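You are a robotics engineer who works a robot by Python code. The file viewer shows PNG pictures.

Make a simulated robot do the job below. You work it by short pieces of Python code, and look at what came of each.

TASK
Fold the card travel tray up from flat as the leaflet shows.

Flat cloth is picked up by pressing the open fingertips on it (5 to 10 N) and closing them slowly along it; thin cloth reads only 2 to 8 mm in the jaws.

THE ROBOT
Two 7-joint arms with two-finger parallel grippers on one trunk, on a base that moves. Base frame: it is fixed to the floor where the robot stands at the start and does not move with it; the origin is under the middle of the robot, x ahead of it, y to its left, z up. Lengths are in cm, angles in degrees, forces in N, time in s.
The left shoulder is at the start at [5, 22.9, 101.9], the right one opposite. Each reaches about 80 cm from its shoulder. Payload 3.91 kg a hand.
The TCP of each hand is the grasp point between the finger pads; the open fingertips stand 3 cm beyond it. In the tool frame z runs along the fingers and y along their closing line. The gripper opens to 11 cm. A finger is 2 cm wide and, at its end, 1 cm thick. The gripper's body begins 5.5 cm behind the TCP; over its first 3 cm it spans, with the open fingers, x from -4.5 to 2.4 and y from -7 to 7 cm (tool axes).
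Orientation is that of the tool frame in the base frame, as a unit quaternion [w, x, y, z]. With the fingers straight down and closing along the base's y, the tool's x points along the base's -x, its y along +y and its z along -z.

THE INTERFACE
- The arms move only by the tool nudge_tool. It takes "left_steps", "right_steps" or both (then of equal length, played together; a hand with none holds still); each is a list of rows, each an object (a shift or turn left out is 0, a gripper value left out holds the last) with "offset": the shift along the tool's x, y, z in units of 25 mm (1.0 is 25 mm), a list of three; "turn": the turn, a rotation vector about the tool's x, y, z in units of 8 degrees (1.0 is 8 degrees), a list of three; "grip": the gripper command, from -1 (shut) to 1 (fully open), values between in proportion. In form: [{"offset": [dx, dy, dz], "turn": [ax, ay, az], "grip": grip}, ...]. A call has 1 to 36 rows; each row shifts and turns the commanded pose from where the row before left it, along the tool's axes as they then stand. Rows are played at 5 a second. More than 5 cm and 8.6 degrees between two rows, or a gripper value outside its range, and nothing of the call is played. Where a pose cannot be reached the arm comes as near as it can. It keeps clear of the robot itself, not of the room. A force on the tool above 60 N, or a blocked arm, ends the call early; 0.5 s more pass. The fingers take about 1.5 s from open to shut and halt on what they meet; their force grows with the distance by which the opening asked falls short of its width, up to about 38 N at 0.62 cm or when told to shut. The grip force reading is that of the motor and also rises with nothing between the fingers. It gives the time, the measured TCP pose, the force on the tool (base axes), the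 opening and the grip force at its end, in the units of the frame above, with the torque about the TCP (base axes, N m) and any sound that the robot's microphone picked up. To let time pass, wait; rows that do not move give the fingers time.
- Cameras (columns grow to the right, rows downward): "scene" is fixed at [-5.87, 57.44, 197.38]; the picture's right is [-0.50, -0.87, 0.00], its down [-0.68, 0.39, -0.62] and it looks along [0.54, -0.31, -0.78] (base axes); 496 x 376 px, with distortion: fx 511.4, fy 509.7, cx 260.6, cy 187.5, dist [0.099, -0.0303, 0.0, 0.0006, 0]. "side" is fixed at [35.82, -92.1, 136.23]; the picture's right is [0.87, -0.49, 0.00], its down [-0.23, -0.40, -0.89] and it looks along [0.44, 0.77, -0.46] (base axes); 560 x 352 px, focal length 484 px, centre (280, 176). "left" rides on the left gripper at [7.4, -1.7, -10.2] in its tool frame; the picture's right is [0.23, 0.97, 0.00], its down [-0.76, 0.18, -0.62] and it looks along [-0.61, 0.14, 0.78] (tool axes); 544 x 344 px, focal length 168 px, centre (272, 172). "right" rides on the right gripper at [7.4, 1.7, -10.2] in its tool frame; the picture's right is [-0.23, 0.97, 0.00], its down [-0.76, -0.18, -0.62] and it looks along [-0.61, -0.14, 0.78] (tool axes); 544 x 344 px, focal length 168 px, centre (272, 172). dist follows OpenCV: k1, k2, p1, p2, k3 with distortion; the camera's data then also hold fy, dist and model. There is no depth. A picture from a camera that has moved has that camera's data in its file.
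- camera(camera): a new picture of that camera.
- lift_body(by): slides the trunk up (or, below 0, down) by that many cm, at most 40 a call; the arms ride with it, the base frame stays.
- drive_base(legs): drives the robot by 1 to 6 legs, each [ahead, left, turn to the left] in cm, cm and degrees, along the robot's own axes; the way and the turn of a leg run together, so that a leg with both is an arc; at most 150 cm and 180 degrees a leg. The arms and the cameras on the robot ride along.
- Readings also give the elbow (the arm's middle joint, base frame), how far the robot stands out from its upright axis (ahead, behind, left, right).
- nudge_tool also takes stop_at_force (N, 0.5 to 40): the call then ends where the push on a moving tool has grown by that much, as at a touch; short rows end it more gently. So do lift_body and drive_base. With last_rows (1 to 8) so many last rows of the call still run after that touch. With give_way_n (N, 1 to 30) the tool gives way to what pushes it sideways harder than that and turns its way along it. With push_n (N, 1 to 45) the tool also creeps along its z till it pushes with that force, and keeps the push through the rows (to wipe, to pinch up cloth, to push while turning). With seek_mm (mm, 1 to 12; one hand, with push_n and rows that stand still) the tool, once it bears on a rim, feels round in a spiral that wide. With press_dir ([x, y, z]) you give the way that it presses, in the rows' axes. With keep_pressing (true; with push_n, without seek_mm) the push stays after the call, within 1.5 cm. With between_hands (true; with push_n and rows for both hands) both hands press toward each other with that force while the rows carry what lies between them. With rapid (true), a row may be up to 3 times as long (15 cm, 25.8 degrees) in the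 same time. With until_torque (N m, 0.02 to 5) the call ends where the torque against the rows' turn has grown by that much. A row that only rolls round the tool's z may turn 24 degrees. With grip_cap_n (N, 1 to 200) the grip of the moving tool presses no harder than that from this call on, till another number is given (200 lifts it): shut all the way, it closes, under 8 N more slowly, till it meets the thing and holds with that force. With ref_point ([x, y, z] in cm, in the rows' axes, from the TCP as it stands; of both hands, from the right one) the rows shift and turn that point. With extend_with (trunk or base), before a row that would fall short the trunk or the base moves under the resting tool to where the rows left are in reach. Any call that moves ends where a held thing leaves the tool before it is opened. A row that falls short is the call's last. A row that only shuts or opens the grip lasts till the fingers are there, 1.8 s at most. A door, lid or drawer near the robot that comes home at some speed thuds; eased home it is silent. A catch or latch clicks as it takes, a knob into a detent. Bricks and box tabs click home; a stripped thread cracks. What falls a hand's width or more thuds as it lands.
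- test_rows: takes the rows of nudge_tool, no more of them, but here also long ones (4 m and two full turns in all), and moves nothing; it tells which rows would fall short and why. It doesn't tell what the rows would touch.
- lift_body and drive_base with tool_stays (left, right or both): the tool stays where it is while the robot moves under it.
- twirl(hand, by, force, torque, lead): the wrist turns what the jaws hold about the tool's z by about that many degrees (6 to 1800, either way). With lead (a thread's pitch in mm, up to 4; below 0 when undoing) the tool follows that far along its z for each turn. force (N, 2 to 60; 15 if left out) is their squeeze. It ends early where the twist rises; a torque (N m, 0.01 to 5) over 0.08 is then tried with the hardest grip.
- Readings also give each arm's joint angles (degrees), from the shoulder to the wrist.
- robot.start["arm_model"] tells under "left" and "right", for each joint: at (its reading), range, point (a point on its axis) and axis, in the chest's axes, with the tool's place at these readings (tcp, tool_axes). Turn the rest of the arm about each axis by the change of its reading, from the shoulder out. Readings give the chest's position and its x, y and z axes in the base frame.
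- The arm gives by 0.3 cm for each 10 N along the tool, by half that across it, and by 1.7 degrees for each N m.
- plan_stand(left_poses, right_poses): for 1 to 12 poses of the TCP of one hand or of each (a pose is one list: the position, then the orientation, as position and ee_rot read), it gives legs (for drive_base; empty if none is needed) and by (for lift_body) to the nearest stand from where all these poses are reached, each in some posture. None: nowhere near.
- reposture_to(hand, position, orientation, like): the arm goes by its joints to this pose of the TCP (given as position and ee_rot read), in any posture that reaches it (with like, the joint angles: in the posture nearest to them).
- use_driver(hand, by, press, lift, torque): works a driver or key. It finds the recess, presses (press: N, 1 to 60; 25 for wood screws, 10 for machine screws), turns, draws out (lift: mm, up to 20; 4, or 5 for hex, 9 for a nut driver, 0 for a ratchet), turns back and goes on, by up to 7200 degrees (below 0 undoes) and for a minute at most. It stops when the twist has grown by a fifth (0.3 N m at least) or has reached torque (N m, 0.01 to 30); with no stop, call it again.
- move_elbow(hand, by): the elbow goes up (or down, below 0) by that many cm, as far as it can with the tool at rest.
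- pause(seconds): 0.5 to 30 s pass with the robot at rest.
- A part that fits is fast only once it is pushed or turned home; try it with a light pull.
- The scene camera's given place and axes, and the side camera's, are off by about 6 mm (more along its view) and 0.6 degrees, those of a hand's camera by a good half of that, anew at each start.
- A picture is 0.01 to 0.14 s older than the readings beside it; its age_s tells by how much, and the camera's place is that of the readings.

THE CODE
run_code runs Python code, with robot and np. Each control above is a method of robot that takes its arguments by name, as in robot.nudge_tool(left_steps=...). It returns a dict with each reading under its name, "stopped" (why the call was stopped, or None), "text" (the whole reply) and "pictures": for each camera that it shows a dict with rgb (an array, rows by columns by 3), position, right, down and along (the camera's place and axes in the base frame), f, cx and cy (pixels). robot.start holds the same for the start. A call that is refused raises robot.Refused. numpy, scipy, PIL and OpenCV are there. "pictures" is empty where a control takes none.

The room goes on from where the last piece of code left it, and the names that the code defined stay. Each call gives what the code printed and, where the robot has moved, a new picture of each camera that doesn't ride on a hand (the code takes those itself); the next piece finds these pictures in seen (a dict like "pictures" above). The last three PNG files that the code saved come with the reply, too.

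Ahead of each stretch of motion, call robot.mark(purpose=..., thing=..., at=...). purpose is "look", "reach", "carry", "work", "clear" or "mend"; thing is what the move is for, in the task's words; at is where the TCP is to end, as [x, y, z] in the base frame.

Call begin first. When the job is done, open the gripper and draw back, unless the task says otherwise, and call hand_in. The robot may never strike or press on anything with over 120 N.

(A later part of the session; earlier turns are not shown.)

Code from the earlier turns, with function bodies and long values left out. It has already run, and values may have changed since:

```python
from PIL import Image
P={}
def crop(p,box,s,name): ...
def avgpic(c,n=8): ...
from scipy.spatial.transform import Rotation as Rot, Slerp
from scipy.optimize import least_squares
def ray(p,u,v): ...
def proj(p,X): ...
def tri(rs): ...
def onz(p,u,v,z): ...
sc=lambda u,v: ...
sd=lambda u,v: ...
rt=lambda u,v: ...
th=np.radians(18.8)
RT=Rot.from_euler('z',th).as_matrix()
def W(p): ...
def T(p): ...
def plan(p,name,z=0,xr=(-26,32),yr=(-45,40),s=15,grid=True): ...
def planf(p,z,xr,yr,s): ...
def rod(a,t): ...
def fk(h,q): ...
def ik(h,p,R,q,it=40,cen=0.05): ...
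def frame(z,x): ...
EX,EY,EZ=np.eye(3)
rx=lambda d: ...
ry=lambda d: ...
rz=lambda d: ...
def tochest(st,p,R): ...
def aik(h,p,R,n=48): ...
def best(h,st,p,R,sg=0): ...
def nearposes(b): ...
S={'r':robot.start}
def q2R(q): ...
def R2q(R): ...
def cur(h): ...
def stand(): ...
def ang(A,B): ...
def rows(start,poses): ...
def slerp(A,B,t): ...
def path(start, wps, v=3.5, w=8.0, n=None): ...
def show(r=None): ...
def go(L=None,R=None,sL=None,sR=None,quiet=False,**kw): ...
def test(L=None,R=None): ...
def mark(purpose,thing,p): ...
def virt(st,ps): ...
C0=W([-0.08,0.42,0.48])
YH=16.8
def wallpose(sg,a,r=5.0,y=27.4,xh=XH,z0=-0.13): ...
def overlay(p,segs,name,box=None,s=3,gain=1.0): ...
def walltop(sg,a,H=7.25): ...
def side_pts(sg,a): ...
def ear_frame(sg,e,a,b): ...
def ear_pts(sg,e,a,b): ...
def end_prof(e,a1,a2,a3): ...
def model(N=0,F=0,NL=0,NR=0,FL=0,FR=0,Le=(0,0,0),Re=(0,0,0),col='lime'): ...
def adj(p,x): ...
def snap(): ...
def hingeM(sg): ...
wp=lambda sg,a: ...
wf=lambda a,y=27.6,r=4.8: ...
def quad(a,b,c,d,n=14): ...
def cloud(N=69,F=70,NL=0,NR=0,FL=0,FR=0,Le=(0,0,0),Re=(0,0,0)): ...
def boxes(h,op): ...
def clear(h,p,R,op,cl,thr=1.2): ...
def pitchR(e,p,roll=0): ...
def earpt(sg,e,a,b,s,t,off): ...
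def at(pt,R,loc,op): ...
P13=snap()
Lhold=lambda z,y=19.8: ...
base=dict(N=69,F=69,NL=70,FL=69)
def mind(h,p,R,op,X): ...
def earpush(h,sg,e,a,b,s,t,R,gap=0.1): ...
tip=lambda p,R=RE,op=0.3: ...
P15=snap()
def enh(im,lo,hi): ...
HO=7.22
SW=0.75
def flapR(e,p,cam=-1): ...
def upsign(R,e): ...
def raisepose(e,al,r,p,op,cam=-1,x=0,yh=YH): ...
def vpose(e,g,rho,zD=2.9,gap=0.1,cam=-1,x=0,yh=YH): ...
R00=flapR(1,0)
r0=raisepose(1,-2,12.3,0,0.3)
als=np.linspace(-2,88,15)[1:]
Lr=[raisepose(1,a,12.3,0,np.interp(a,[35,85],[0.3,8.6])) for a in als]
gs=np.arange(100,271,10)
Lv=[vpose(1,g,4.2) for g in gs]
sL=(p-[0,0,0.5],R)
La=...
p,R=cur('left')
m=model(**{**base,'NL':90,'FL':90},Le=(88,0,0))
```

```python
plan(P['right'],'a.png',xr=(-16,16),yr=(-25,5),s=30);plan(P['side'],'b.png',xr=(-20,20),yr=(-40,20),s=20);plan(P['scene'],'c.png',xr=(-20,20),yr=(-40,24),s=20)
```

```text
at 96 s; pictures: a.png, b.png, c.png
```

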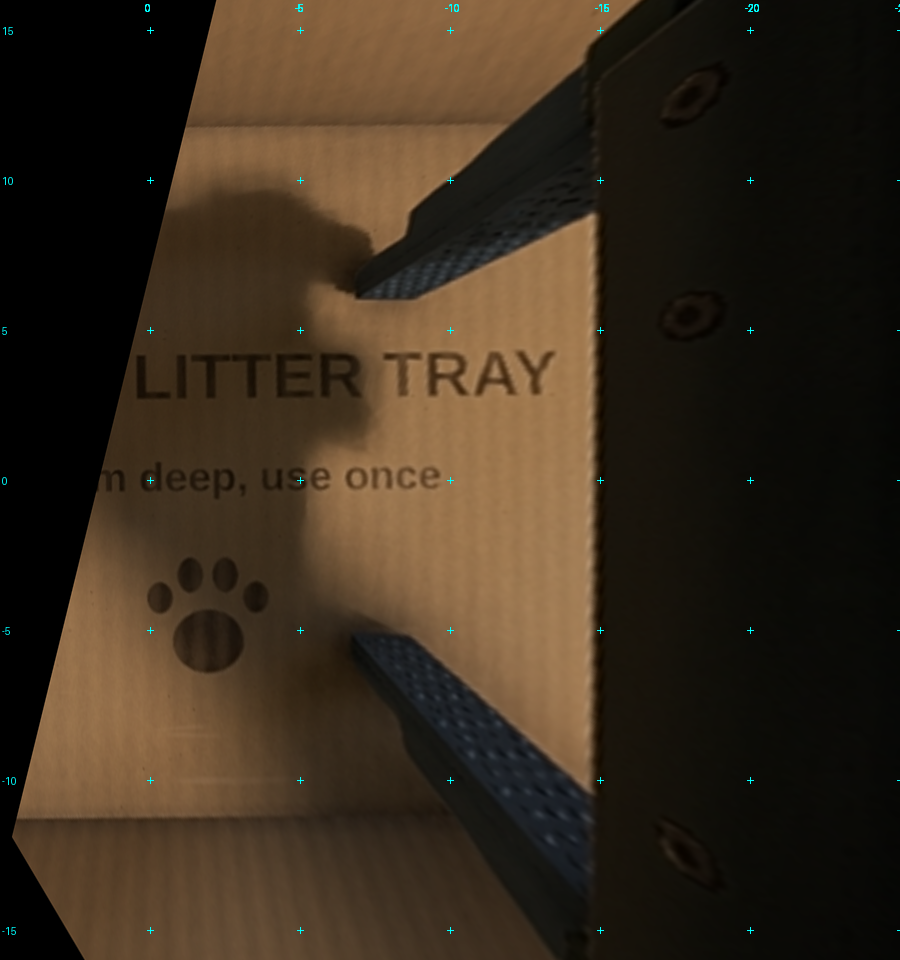

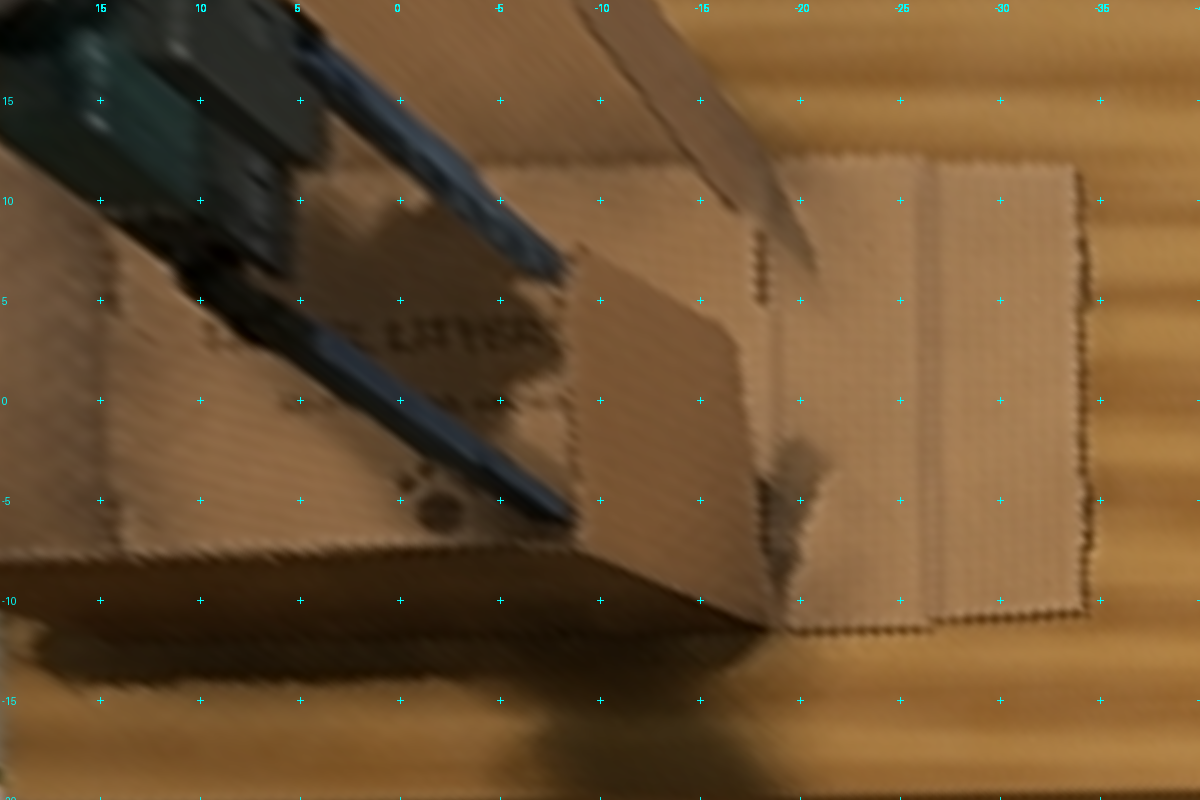

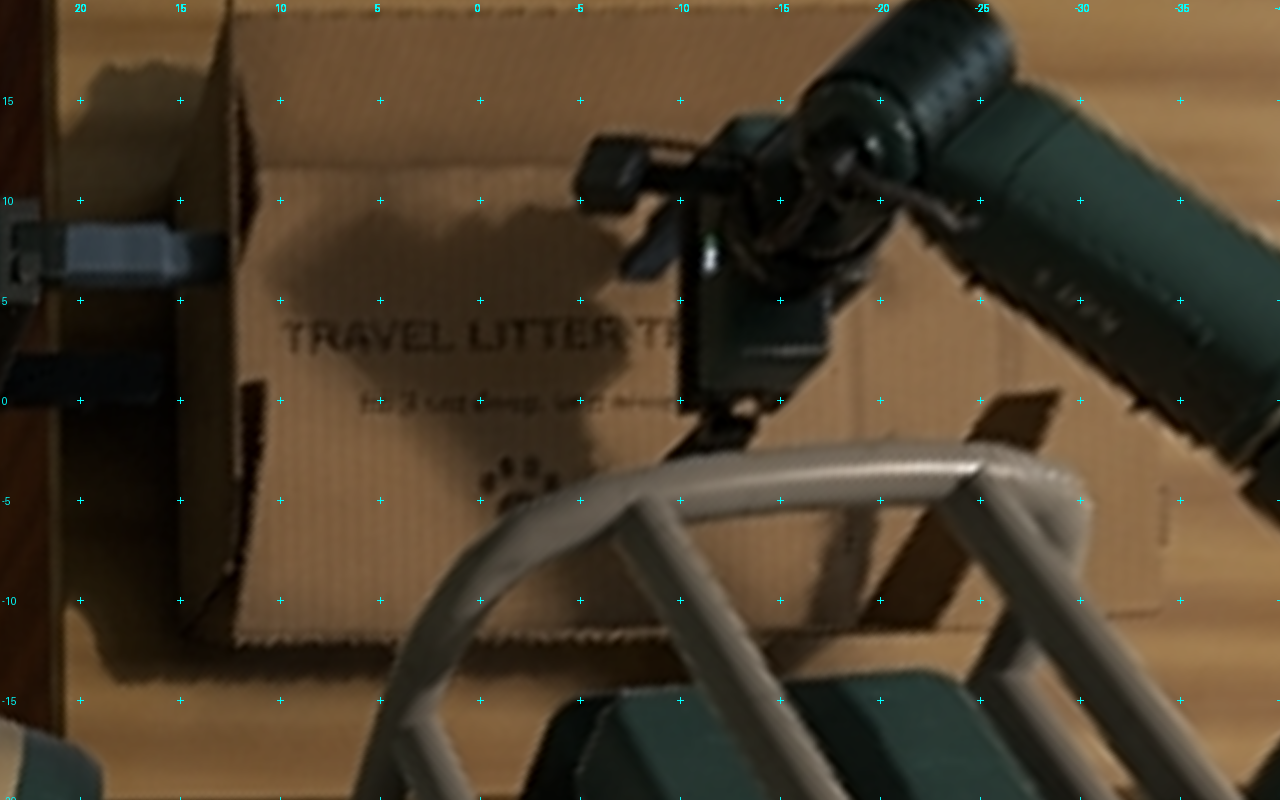

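```python
C00=C0.copy();RT0=RT.copy()
def reframe(dx,dy,dth):
    global C0,th,RT
    C0=W([dx,dy,0]);th+=np.radians(dth);RT=Rot.from_euler('z',th).as_matrix()
reframe(0.15,-2.03,0.7);show()
m=model(**{**base,'NL':84,'FL':84},Le=(79,5,4))
overlay(P['left'],m[6:],'a.png',None,2.5,gain=3);overlay(P['scene'],m,'b.png',(100,190,230,320),8,gain=2);overlay(P['scene'],[],'c.png',(100,190,230,320),8,gain=2)
```

```text
t 96.2 stopped: None stand [-46.37  16.54 -18.    25.52]
left p [ 0.01 21.59  7.02] z [-0.02 -1.    0.  ] x [-1.    0.02  0.  ] F [0.39 0.81 0.3 ] M [-0.04 -0.05  0.01] open 8.65 0.2 
   q [3.2, 29.4, 4.6, 106.2, 113.6, -70.2, 20.8] elbow [-26.65  50.76  -1.29]
right p [ 0.01 -5.77  3.06] z [-0.   -0.01 -1.  ] x [ 0.02  1.   -0.01] F [-0.59 -7.96 21.8 ] M [-0.05  0.23  0.09] open 11.0 0.1 
   q [97.1, 18.7, -107.3, 80.4, -81.1, 76.9, -47.0] elbow [-22.96 -23.51  28.28]
  > right_still pressing with: 22
  > left joints allow a turn about the tool's z of: [200.0, -180.0]
  > stops so far: 1
at 96 s; pictures: a.png, b.png, c.png
```

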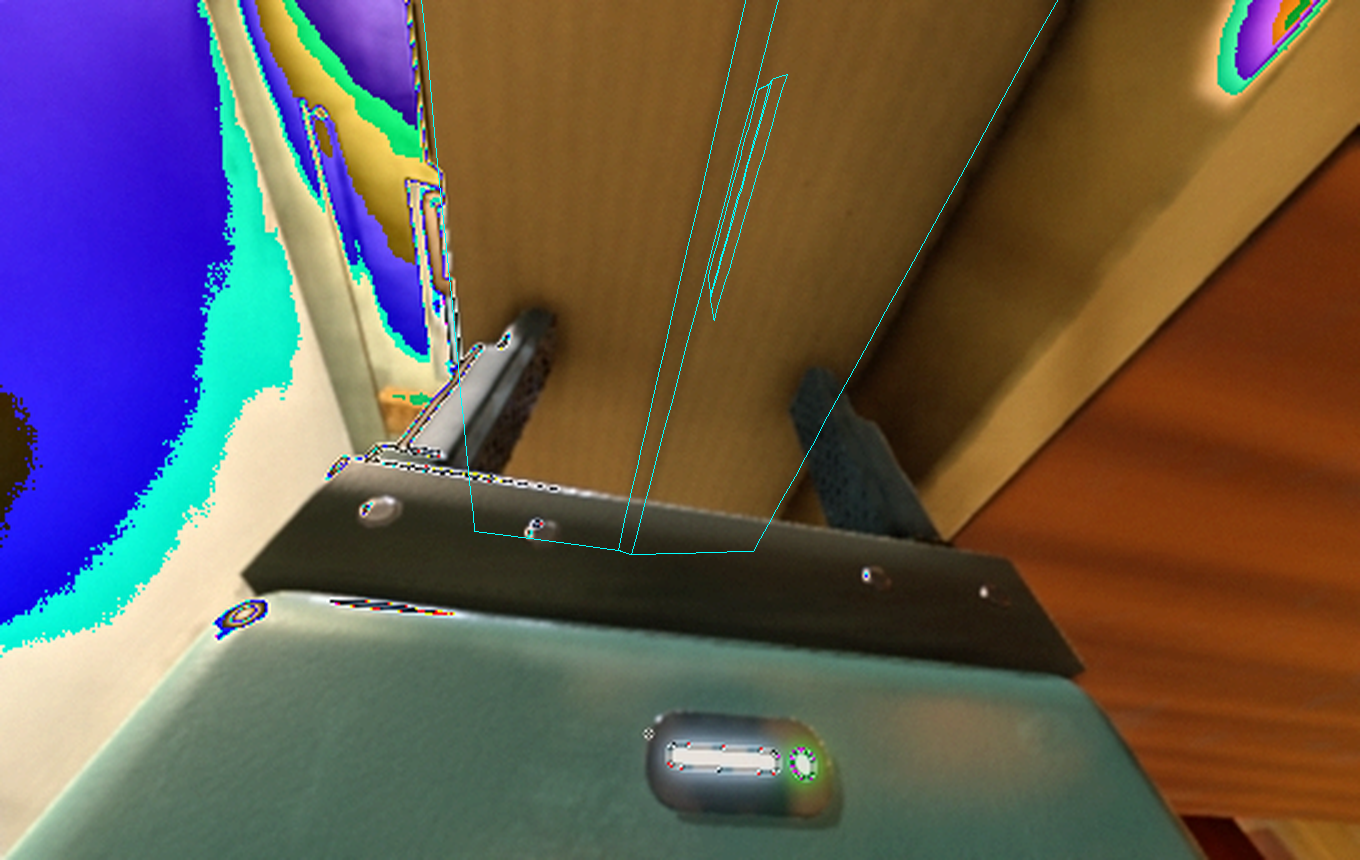

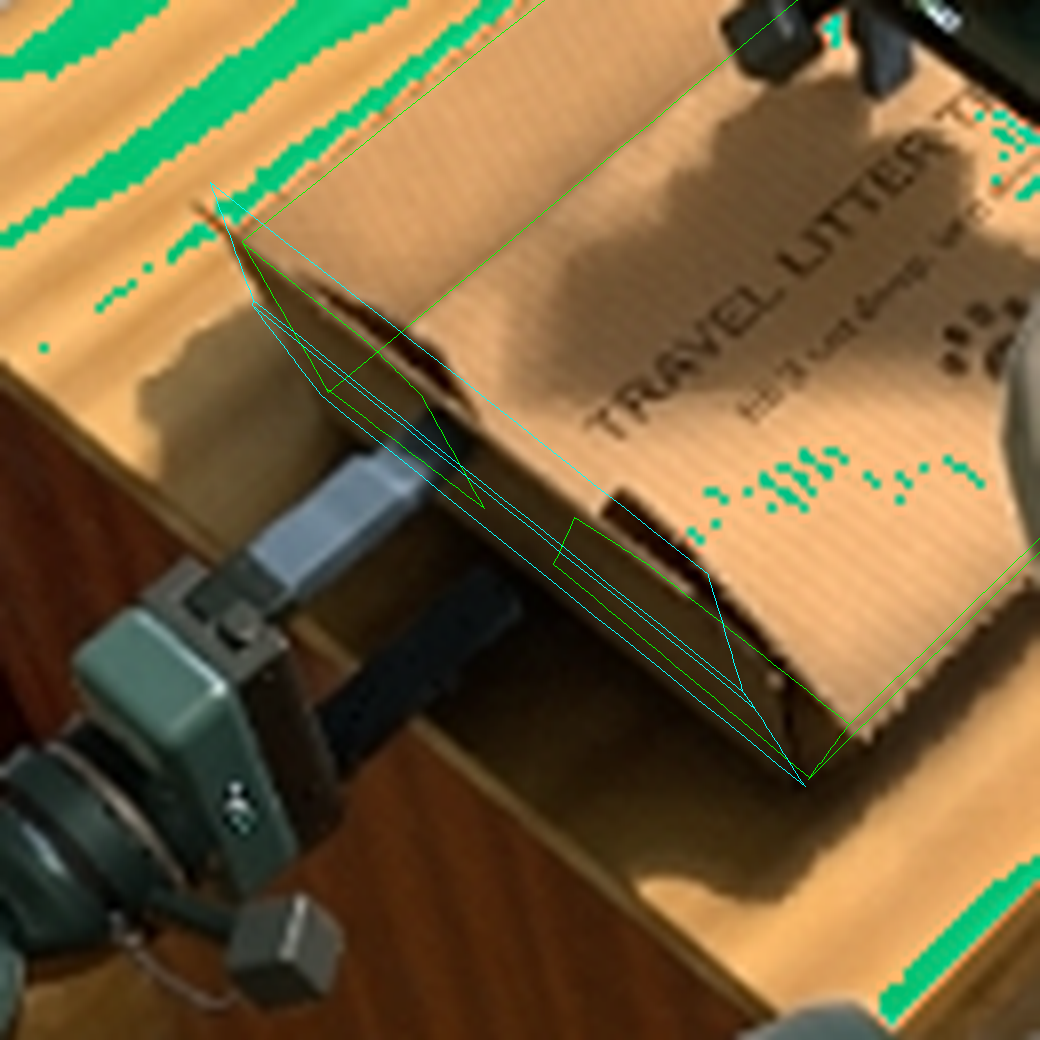

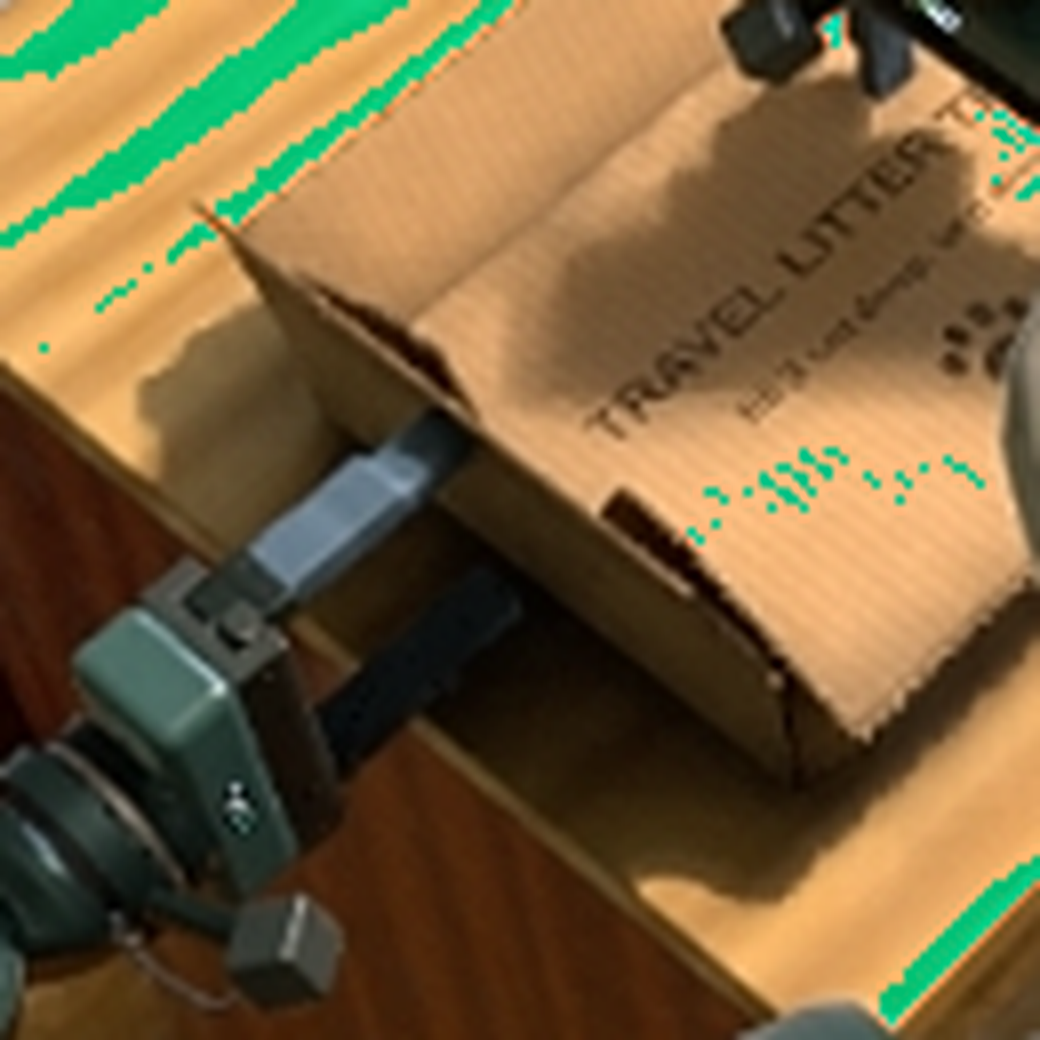

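```python
def fitpt(f,x0,obs):
    s=least_squares(lambda x:np.concatenate([proj(P[c],W(f(x)[i]))-np.array(uv) for c,i,uv in obs]),x0);return s.x,np.abs(s.fun).max()
s8=lambda u,v:(100+u/8,190+v/8)
print('NL',fitpt(lambda x:ear_pts(-1,1,*x),[69,90],[('scene',2,s8(618,495)),('scene',4,s8(860,735))]))
print('FL',fitpt(lambda x:ear_pts(1,1,*x),[69,90],[('scene',3,s8(435,352)),('scene',4,s8(238,238))]))
print('flap',fitpt(lambda x:[end_prof(1,x[0],x[1]/2,x[1]/2)[3]+s*11.15*EX for s in (1,-1)],[80,2],[('scene',0,s8(195,205)),('scene',1,s8(778,683))]))
m=model(N=65,F=66,NL=86,FL=86,NR=69,FR=68,Le=(81,1,1))
overlay(P['scene'],m,'b.png',(100,190,230,320),8,gain=1.6);overlay(P['side'],m,'c.png',(70,75,320,245),5)
```

```text
NL (array([64.68, 90.59]), np.float64(0.30298781741618086))
FL (array([75.64, 94.13]), np.float64(2.465068470196144))
flap (array([40.17, 84.68]), np.float64(6.75764736063195))
at 96 s; pictures: b.png, c.png
```

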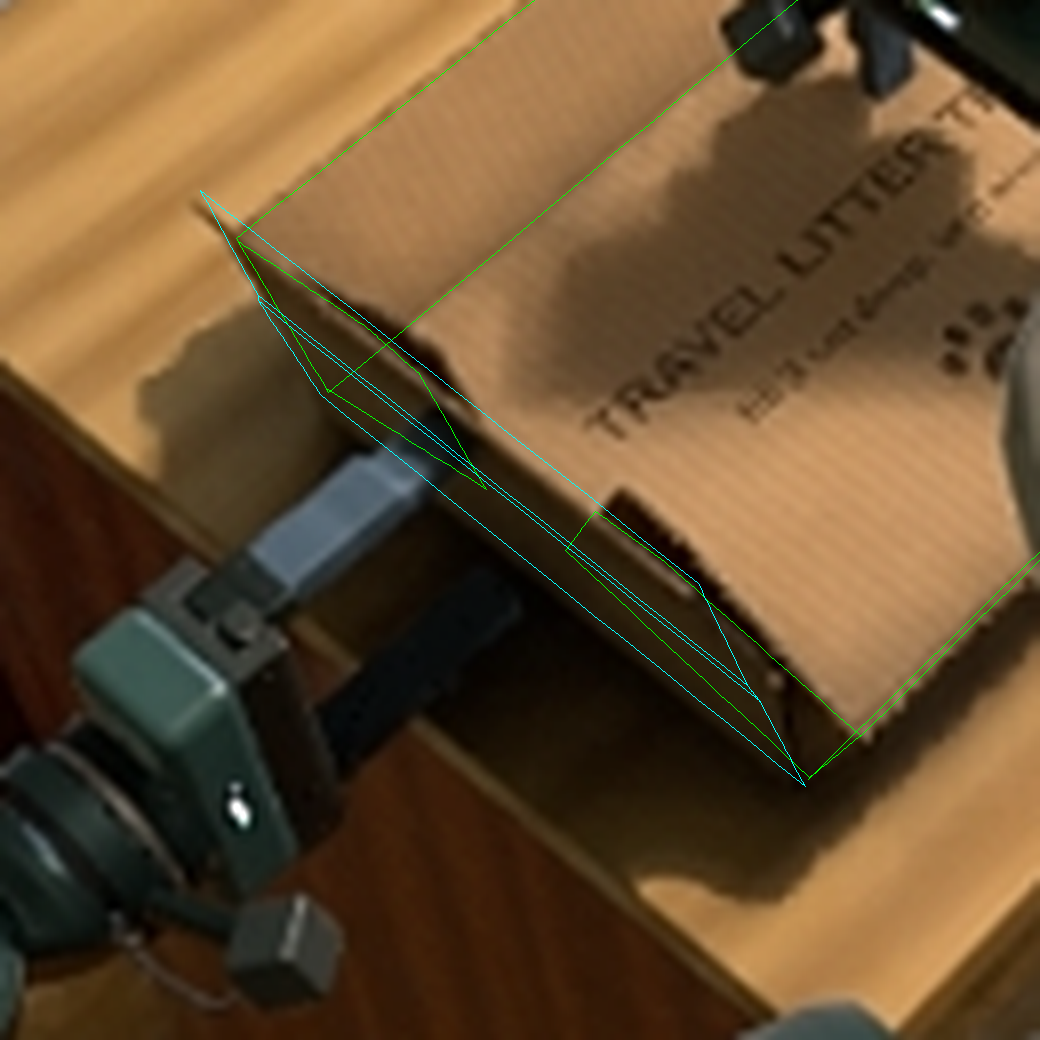

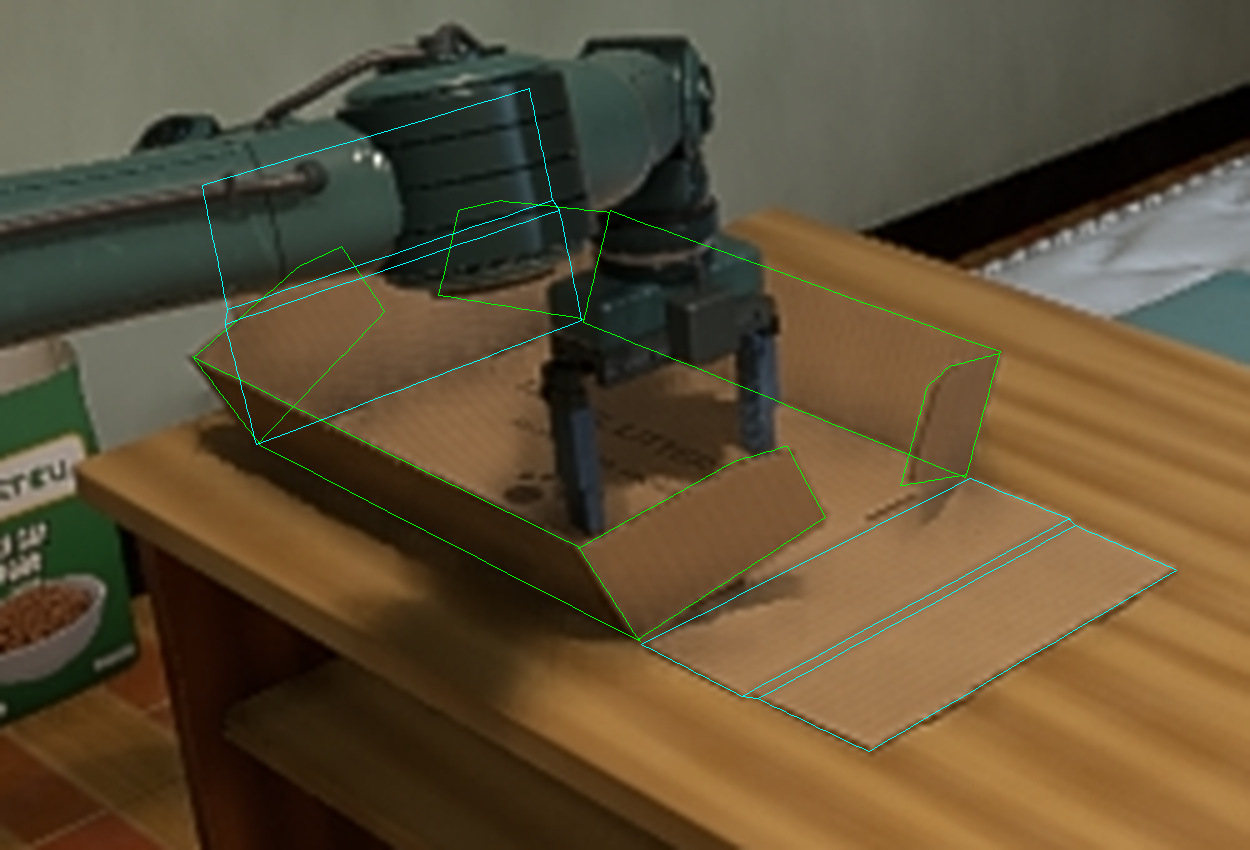

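```python
def look(m,boxS=(100,170,250,320),g=1.5):
    snap()
    overlay(P['left'],m,'a.png',None,2.2,gain=float(g));overlay(P['scene'],m,'b.png',boxS,7,gain=1.5);overlay(P['side'],m,'c.png',(70,75,320,245),5,gain=1.2)
Lp=path(cur('left'),[vpose(1,90,4.5,gap=0.2)],v=0.8)+[vpose(1,g,4.6,gap=0.2) for g in np.arange(97,133,7)]
mark('work','left inner wall: roll over the ears',vpose(1,270,4.2)[0])
go(L=Lp+[Lp[-1]]*2,stop_at_force=12)
look(model(N=66,F=66,NL=95,FL=95,NR=69,FR=68,Le=(90,27,15)))
```

```text
t 98.6 stopped: None stand [-46.37  16.54 -18.    25.54]
left p [ 0.04 18.17  8.6 ] z [ 0.   -0.91 -0.41] x [-1. -0. -0.] F [-0.9   0.74  0.9 ] M [-0.11 -0.    0.  ] open 9.17 0.0 
   q [16.4, 40.2, -9.2, 115.1, 93.3, -68.7, 47.0] elbow [-20.68  52.95   3.34]
right p [-0.   -5.76  3.06] z [-0.   -0.01 -1.  ] x [ 0.02  1.   -0.01] F [ 1.35 -7.27 21.6 ] M [-0.05  0.23  0.08] open 11.0 0.0 
   q [97.0, 18.7, -107.3, 80.4, -81.1, 76.9, -47.0] elbow [-22.96 -23.51  28.28]
  > left_mean force: [-1.2, 1.58, 1.36]
  > right_mean force: [2.63, -6.62, 21.61]
  > right_still pressing with: 22
  > left joints allow a turn about the tool's z of: [210.0, -130.0]
  > stops so far: 1
at 102 s; pictures: scene, side, a.png, b.png, c.png
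```

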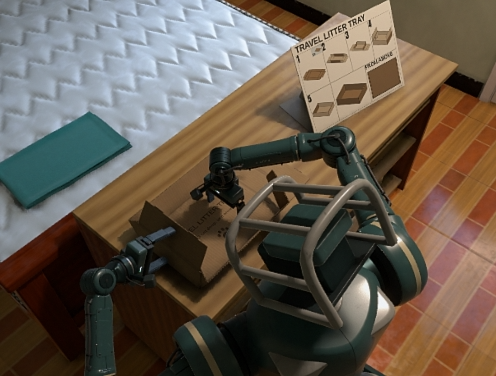

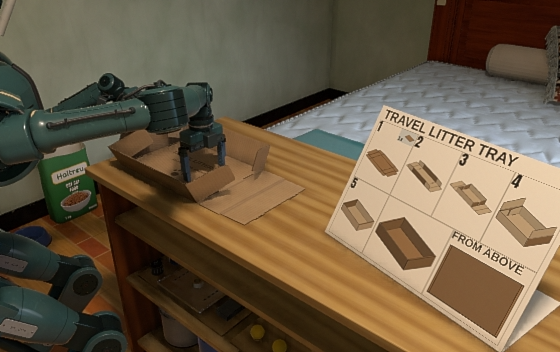

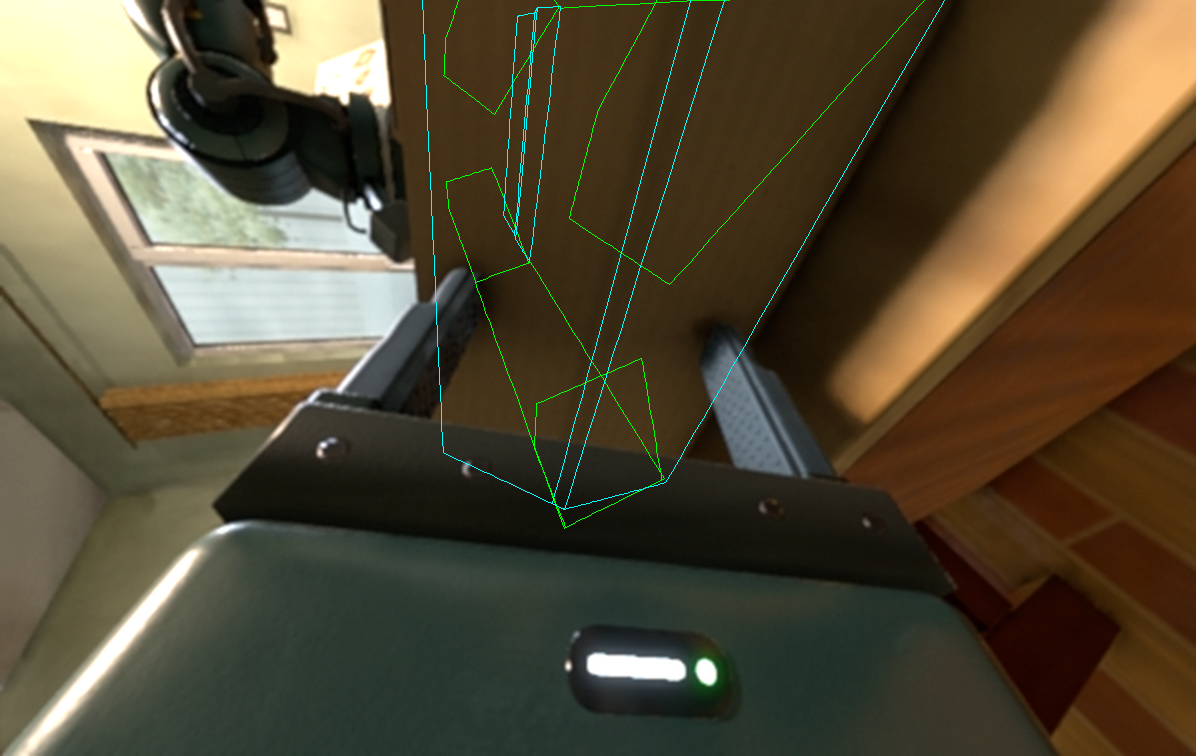

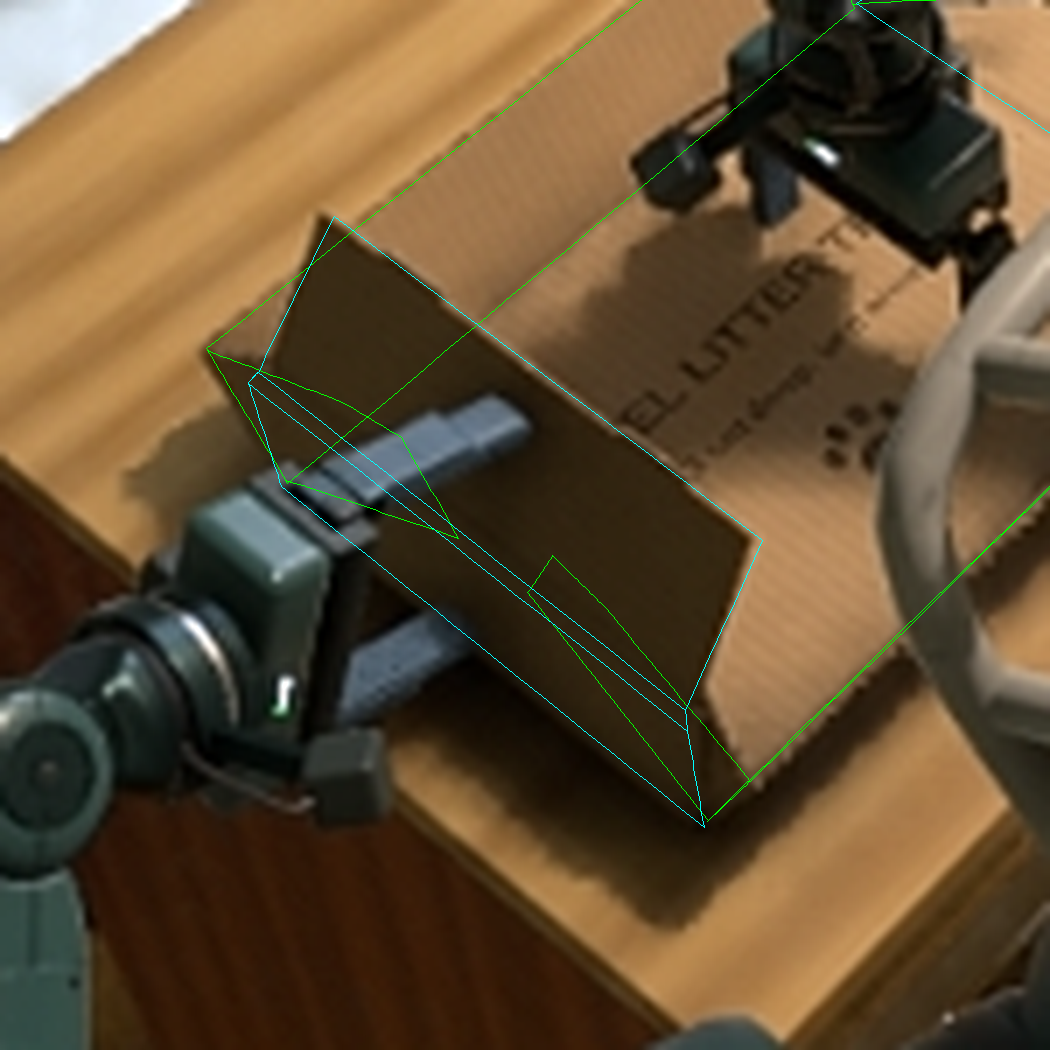

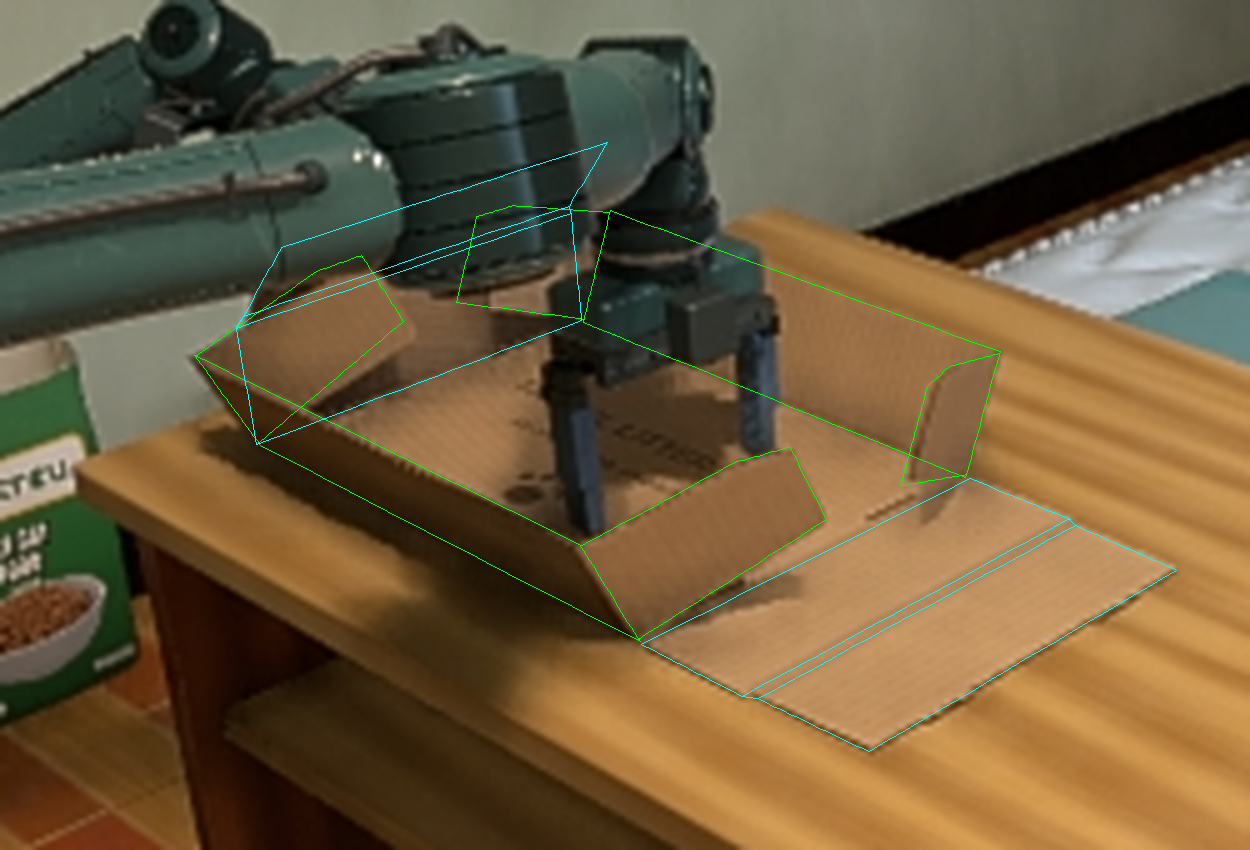

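```python
def vpose(e,g,rho,a1=90,zD=2.9,gap=0.1,cam=-1,x=0,yh=YH):
    dd=lambda t:np.array([0,e*np.cos(np.radians(t)),np.sin(np.radians(t))])
    a2=min(90,(g-a1)*0.65);O=np.array([x,e*yh,-0.13]);H1=O+HO*dd(a1)
    U=H1+SW*dd(a1+a2)+rho*dd(g)+0.14*dd(g-90);D=O+(zD+0.13)*dd(a1)+(0.14+gap)*dd(a1-90)
    v=U-D;op=np.linalg.norm(v);p=np.degrees(np.arctan2(-e*v[1],v[2]))
    return at((U+D)/2,flapR(e,p,cam),[0,0,3],op)
last=Lp[-1]
Lp=[vpose(1,g,rho,a1=a,gap=0.25) for g,rho,a in ((137,4.5,87),(143,4.4,83),(150,4.3,80),(157,4.3,78),(164,4.3,78),(171,4.3,79),(176,4.3,81))]
go(L=Lp+[Lp[-1]]*2,sL=last,stop_at_force=12)
look(model(N=86,F=86,NL=100,FL=100,NR=69,FR=68,Le=(81,62,33)))
```

```text
t 105.5 stopped: None stand [-46.37  16.54 -18.    25.54]
left p [ 0.01 17.59  7.99] z [ 0.01 -0.75 -0.66] x [-1. -0. -0.] F [ 0.09 -0.03  9.2 ] M [-0.4   0.   -0.02] open 6.87 3.5 
   q [28.7, 43.0, -19.8, 116.4, 83.0, -78.3, 60.2] elbow [-16.2   52.67   6.05]
right p [ 0.01 -5.74  3.06] z [ 0.   -0.01 -1.  ] x [ 0.02  1.   -0.01] F [ 1.14 -6.66 22.1 ] M [-0.    0.26  0.09] open 11.0 0.1 
   q [97.0, 18.7, -107.3, 80.3, -81.1, 76.9, -47.0] elbow [-22.77 -23.53  28.47]
  > left_mean force: [0.02, -0.28, 9.25]
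  > right_mean force: [3.04, -6.14, 21.63]
  > right_still pressing with: 22
  > left joints allow a turn about the tool's z of: [230.0, -110.0]
  > stops so far: 1
at 106 s; pictures: scene, side, a.png, b.png, c.png
```

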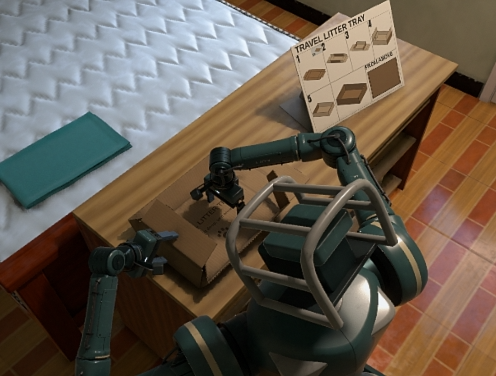

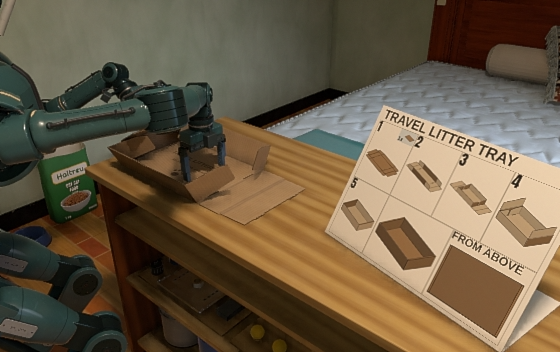

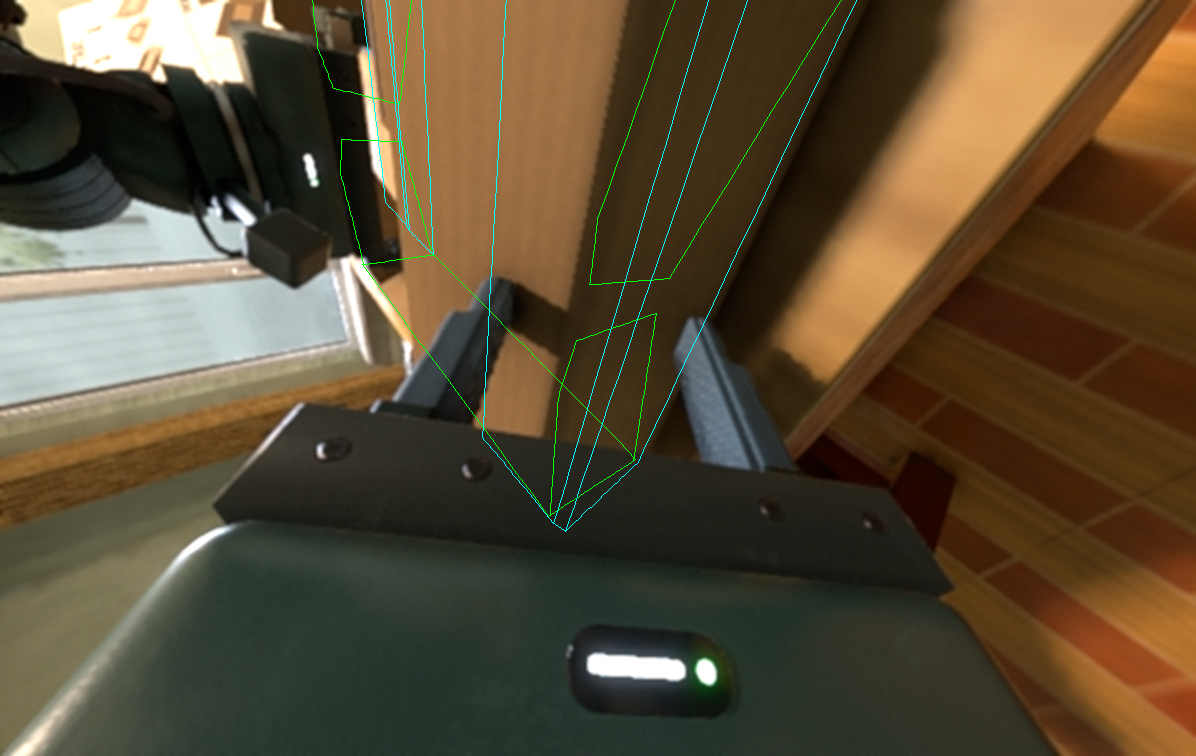

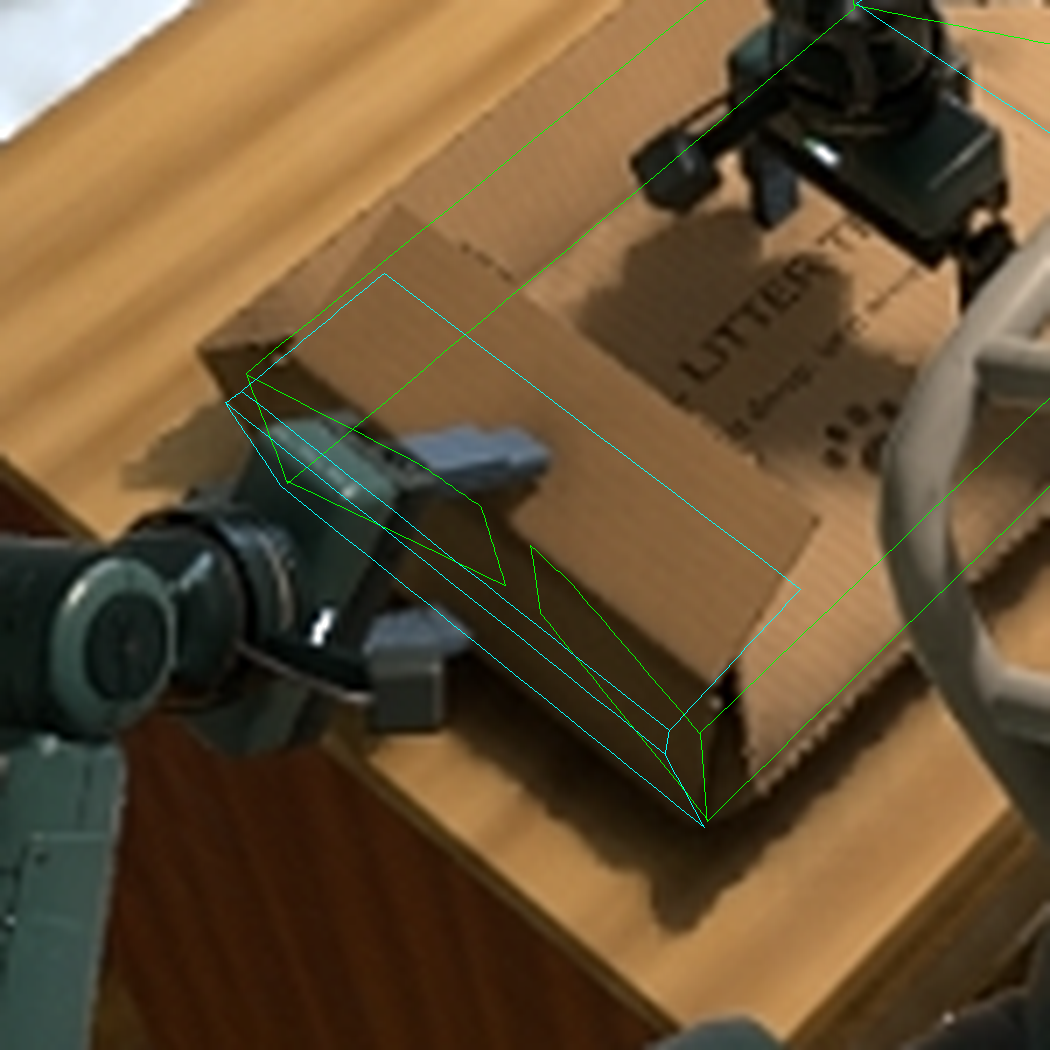

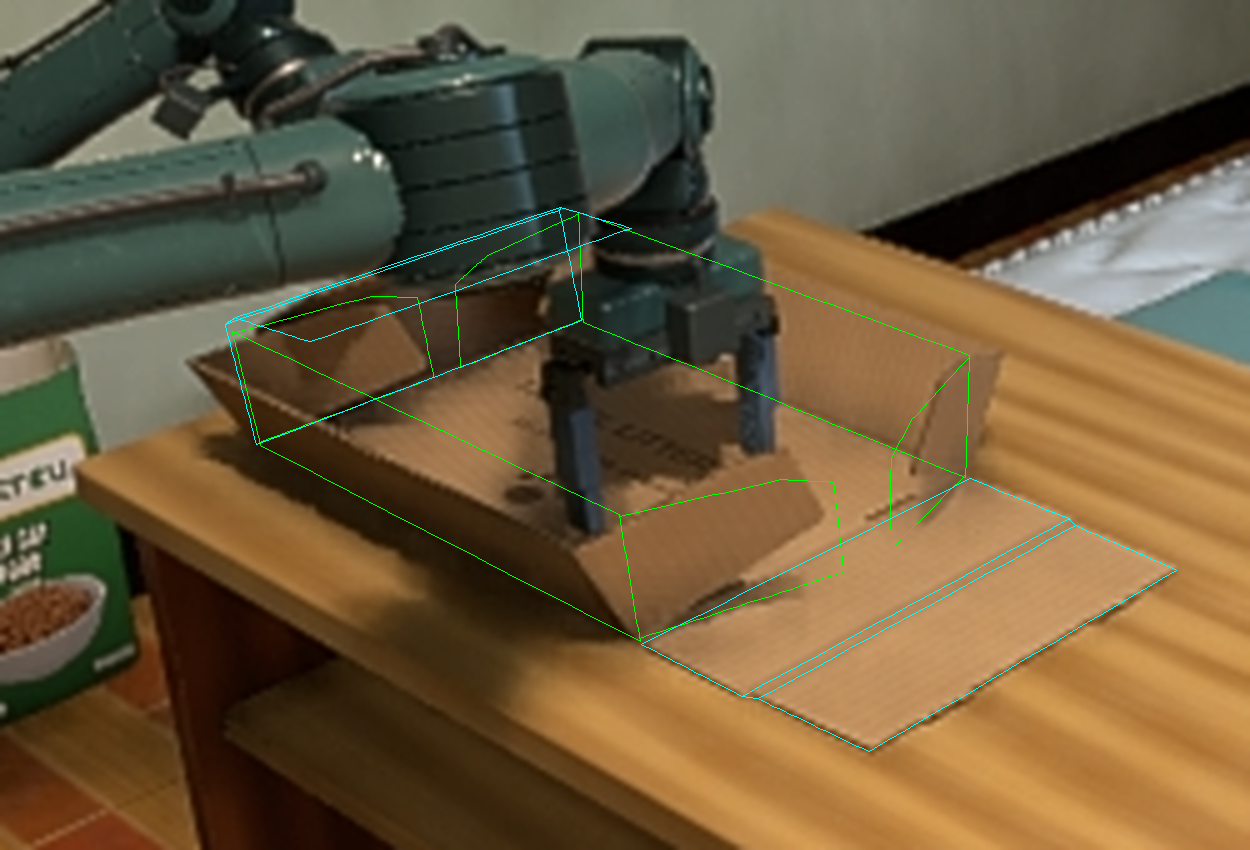

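```python
def vpose(e,g,rho,a1=90,zD=2.9,gap=0.1,cam=-1,x=0,yh=YH,a2=None,pmin=0):
    dd=lambda t:np.array([0,e*np.cos(np.radians(t)),np.sin(np.radians(t))])
    if a2 is None: a2=min(90,(g-a1)*0.65)
    O=np.array([x,e*yh,-0.13]);H1=O+HO*dd(a1)
    U=H1+SW*dd(a1+a2)+rho*dd(g)+0.14*dd(g-90);D=O+(zD+0.13)*dd(a1)+(0.14+gap)*dd(a1-90)
    v=U-D;op=min(11,np.linalg.norm(v));p=max(pmin,np.degrees(np.arctan2(-e*v[1],v[2])));R=flapR(e,p,cam)
    return at(U,R,[0,upsign(R,e)*op/2,3],op)
last=Lp[-1]
Lp=path(last,[vpose(1,g,rho,a1=a,gap=0.4,a2=0,pmin=8) for g,rho,a in ((150,3.2,90),(135,3.6,85),(118,3.9,76),(102,4.0,68),(92,4.0,63))],v=1.4,w=7)
for w in Lp: print(w[0],round(w[2],1),clear('left',*w,{}))
mark('mend','left end wall',Lp[-1][0])
go(L=Lp,sL=last);lastL=Lp[-1]
look(model(N=64,F=65,NL=78,FL=78,NR=69,FR=68,Le=(63,0,29)))
```

```text
[ 0.   17.91  7.43] 7.4 []
[ 0.   18.24  7.51] 7.4 []
[ 0.   18.73  7.57] 7.7 []
[ 0.   19.45  7.55] 8.1 []
[ 0.   20.31  7.38] 8.4 []
[ 0.   21.46  7.31] 8.6 []
[ 0.   22.74  7.27] 8.8 []
[ 0.   24.    7.02] 8.8 []
t 107.5 stopped: None stand [-46.37  16.54 -18.    25.54]
left p [ 0.1  24.05  7.17] z [-0.   -0.99 -0.14] x [-1.  0. -0.] F [ 0.08  1.14 -0.4 ] M [-0.05 -0.01  0.  ] open 8.77 0.1 
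   q [2.0, 37.2, 5.5, 109.0, 112.0, -69.6, 25.4] elbow [-26.15  54.15   0.92]
right p [ 0.   -5.72  3.06] z [ 0.   -0.01 -1.  ] x [ 0.02  1.   -0.01] F [-0.07 -7.4  21.7 ] M [-0.02  0.22  0.1 ] open 11.0 0.0 
   q [97.0, 18.7, -107.3, 80.4, -81.1, 76.9, -47.0] elbow [-23.15 -23.27  28.47]
  > right_still pressing with: 22
  > left joints allow a turn about the tool's z of: [200.0, -180.0]
  > stops so far: 1
at 108 s; pictures: scene, side, a.png, b.png, c.png
```

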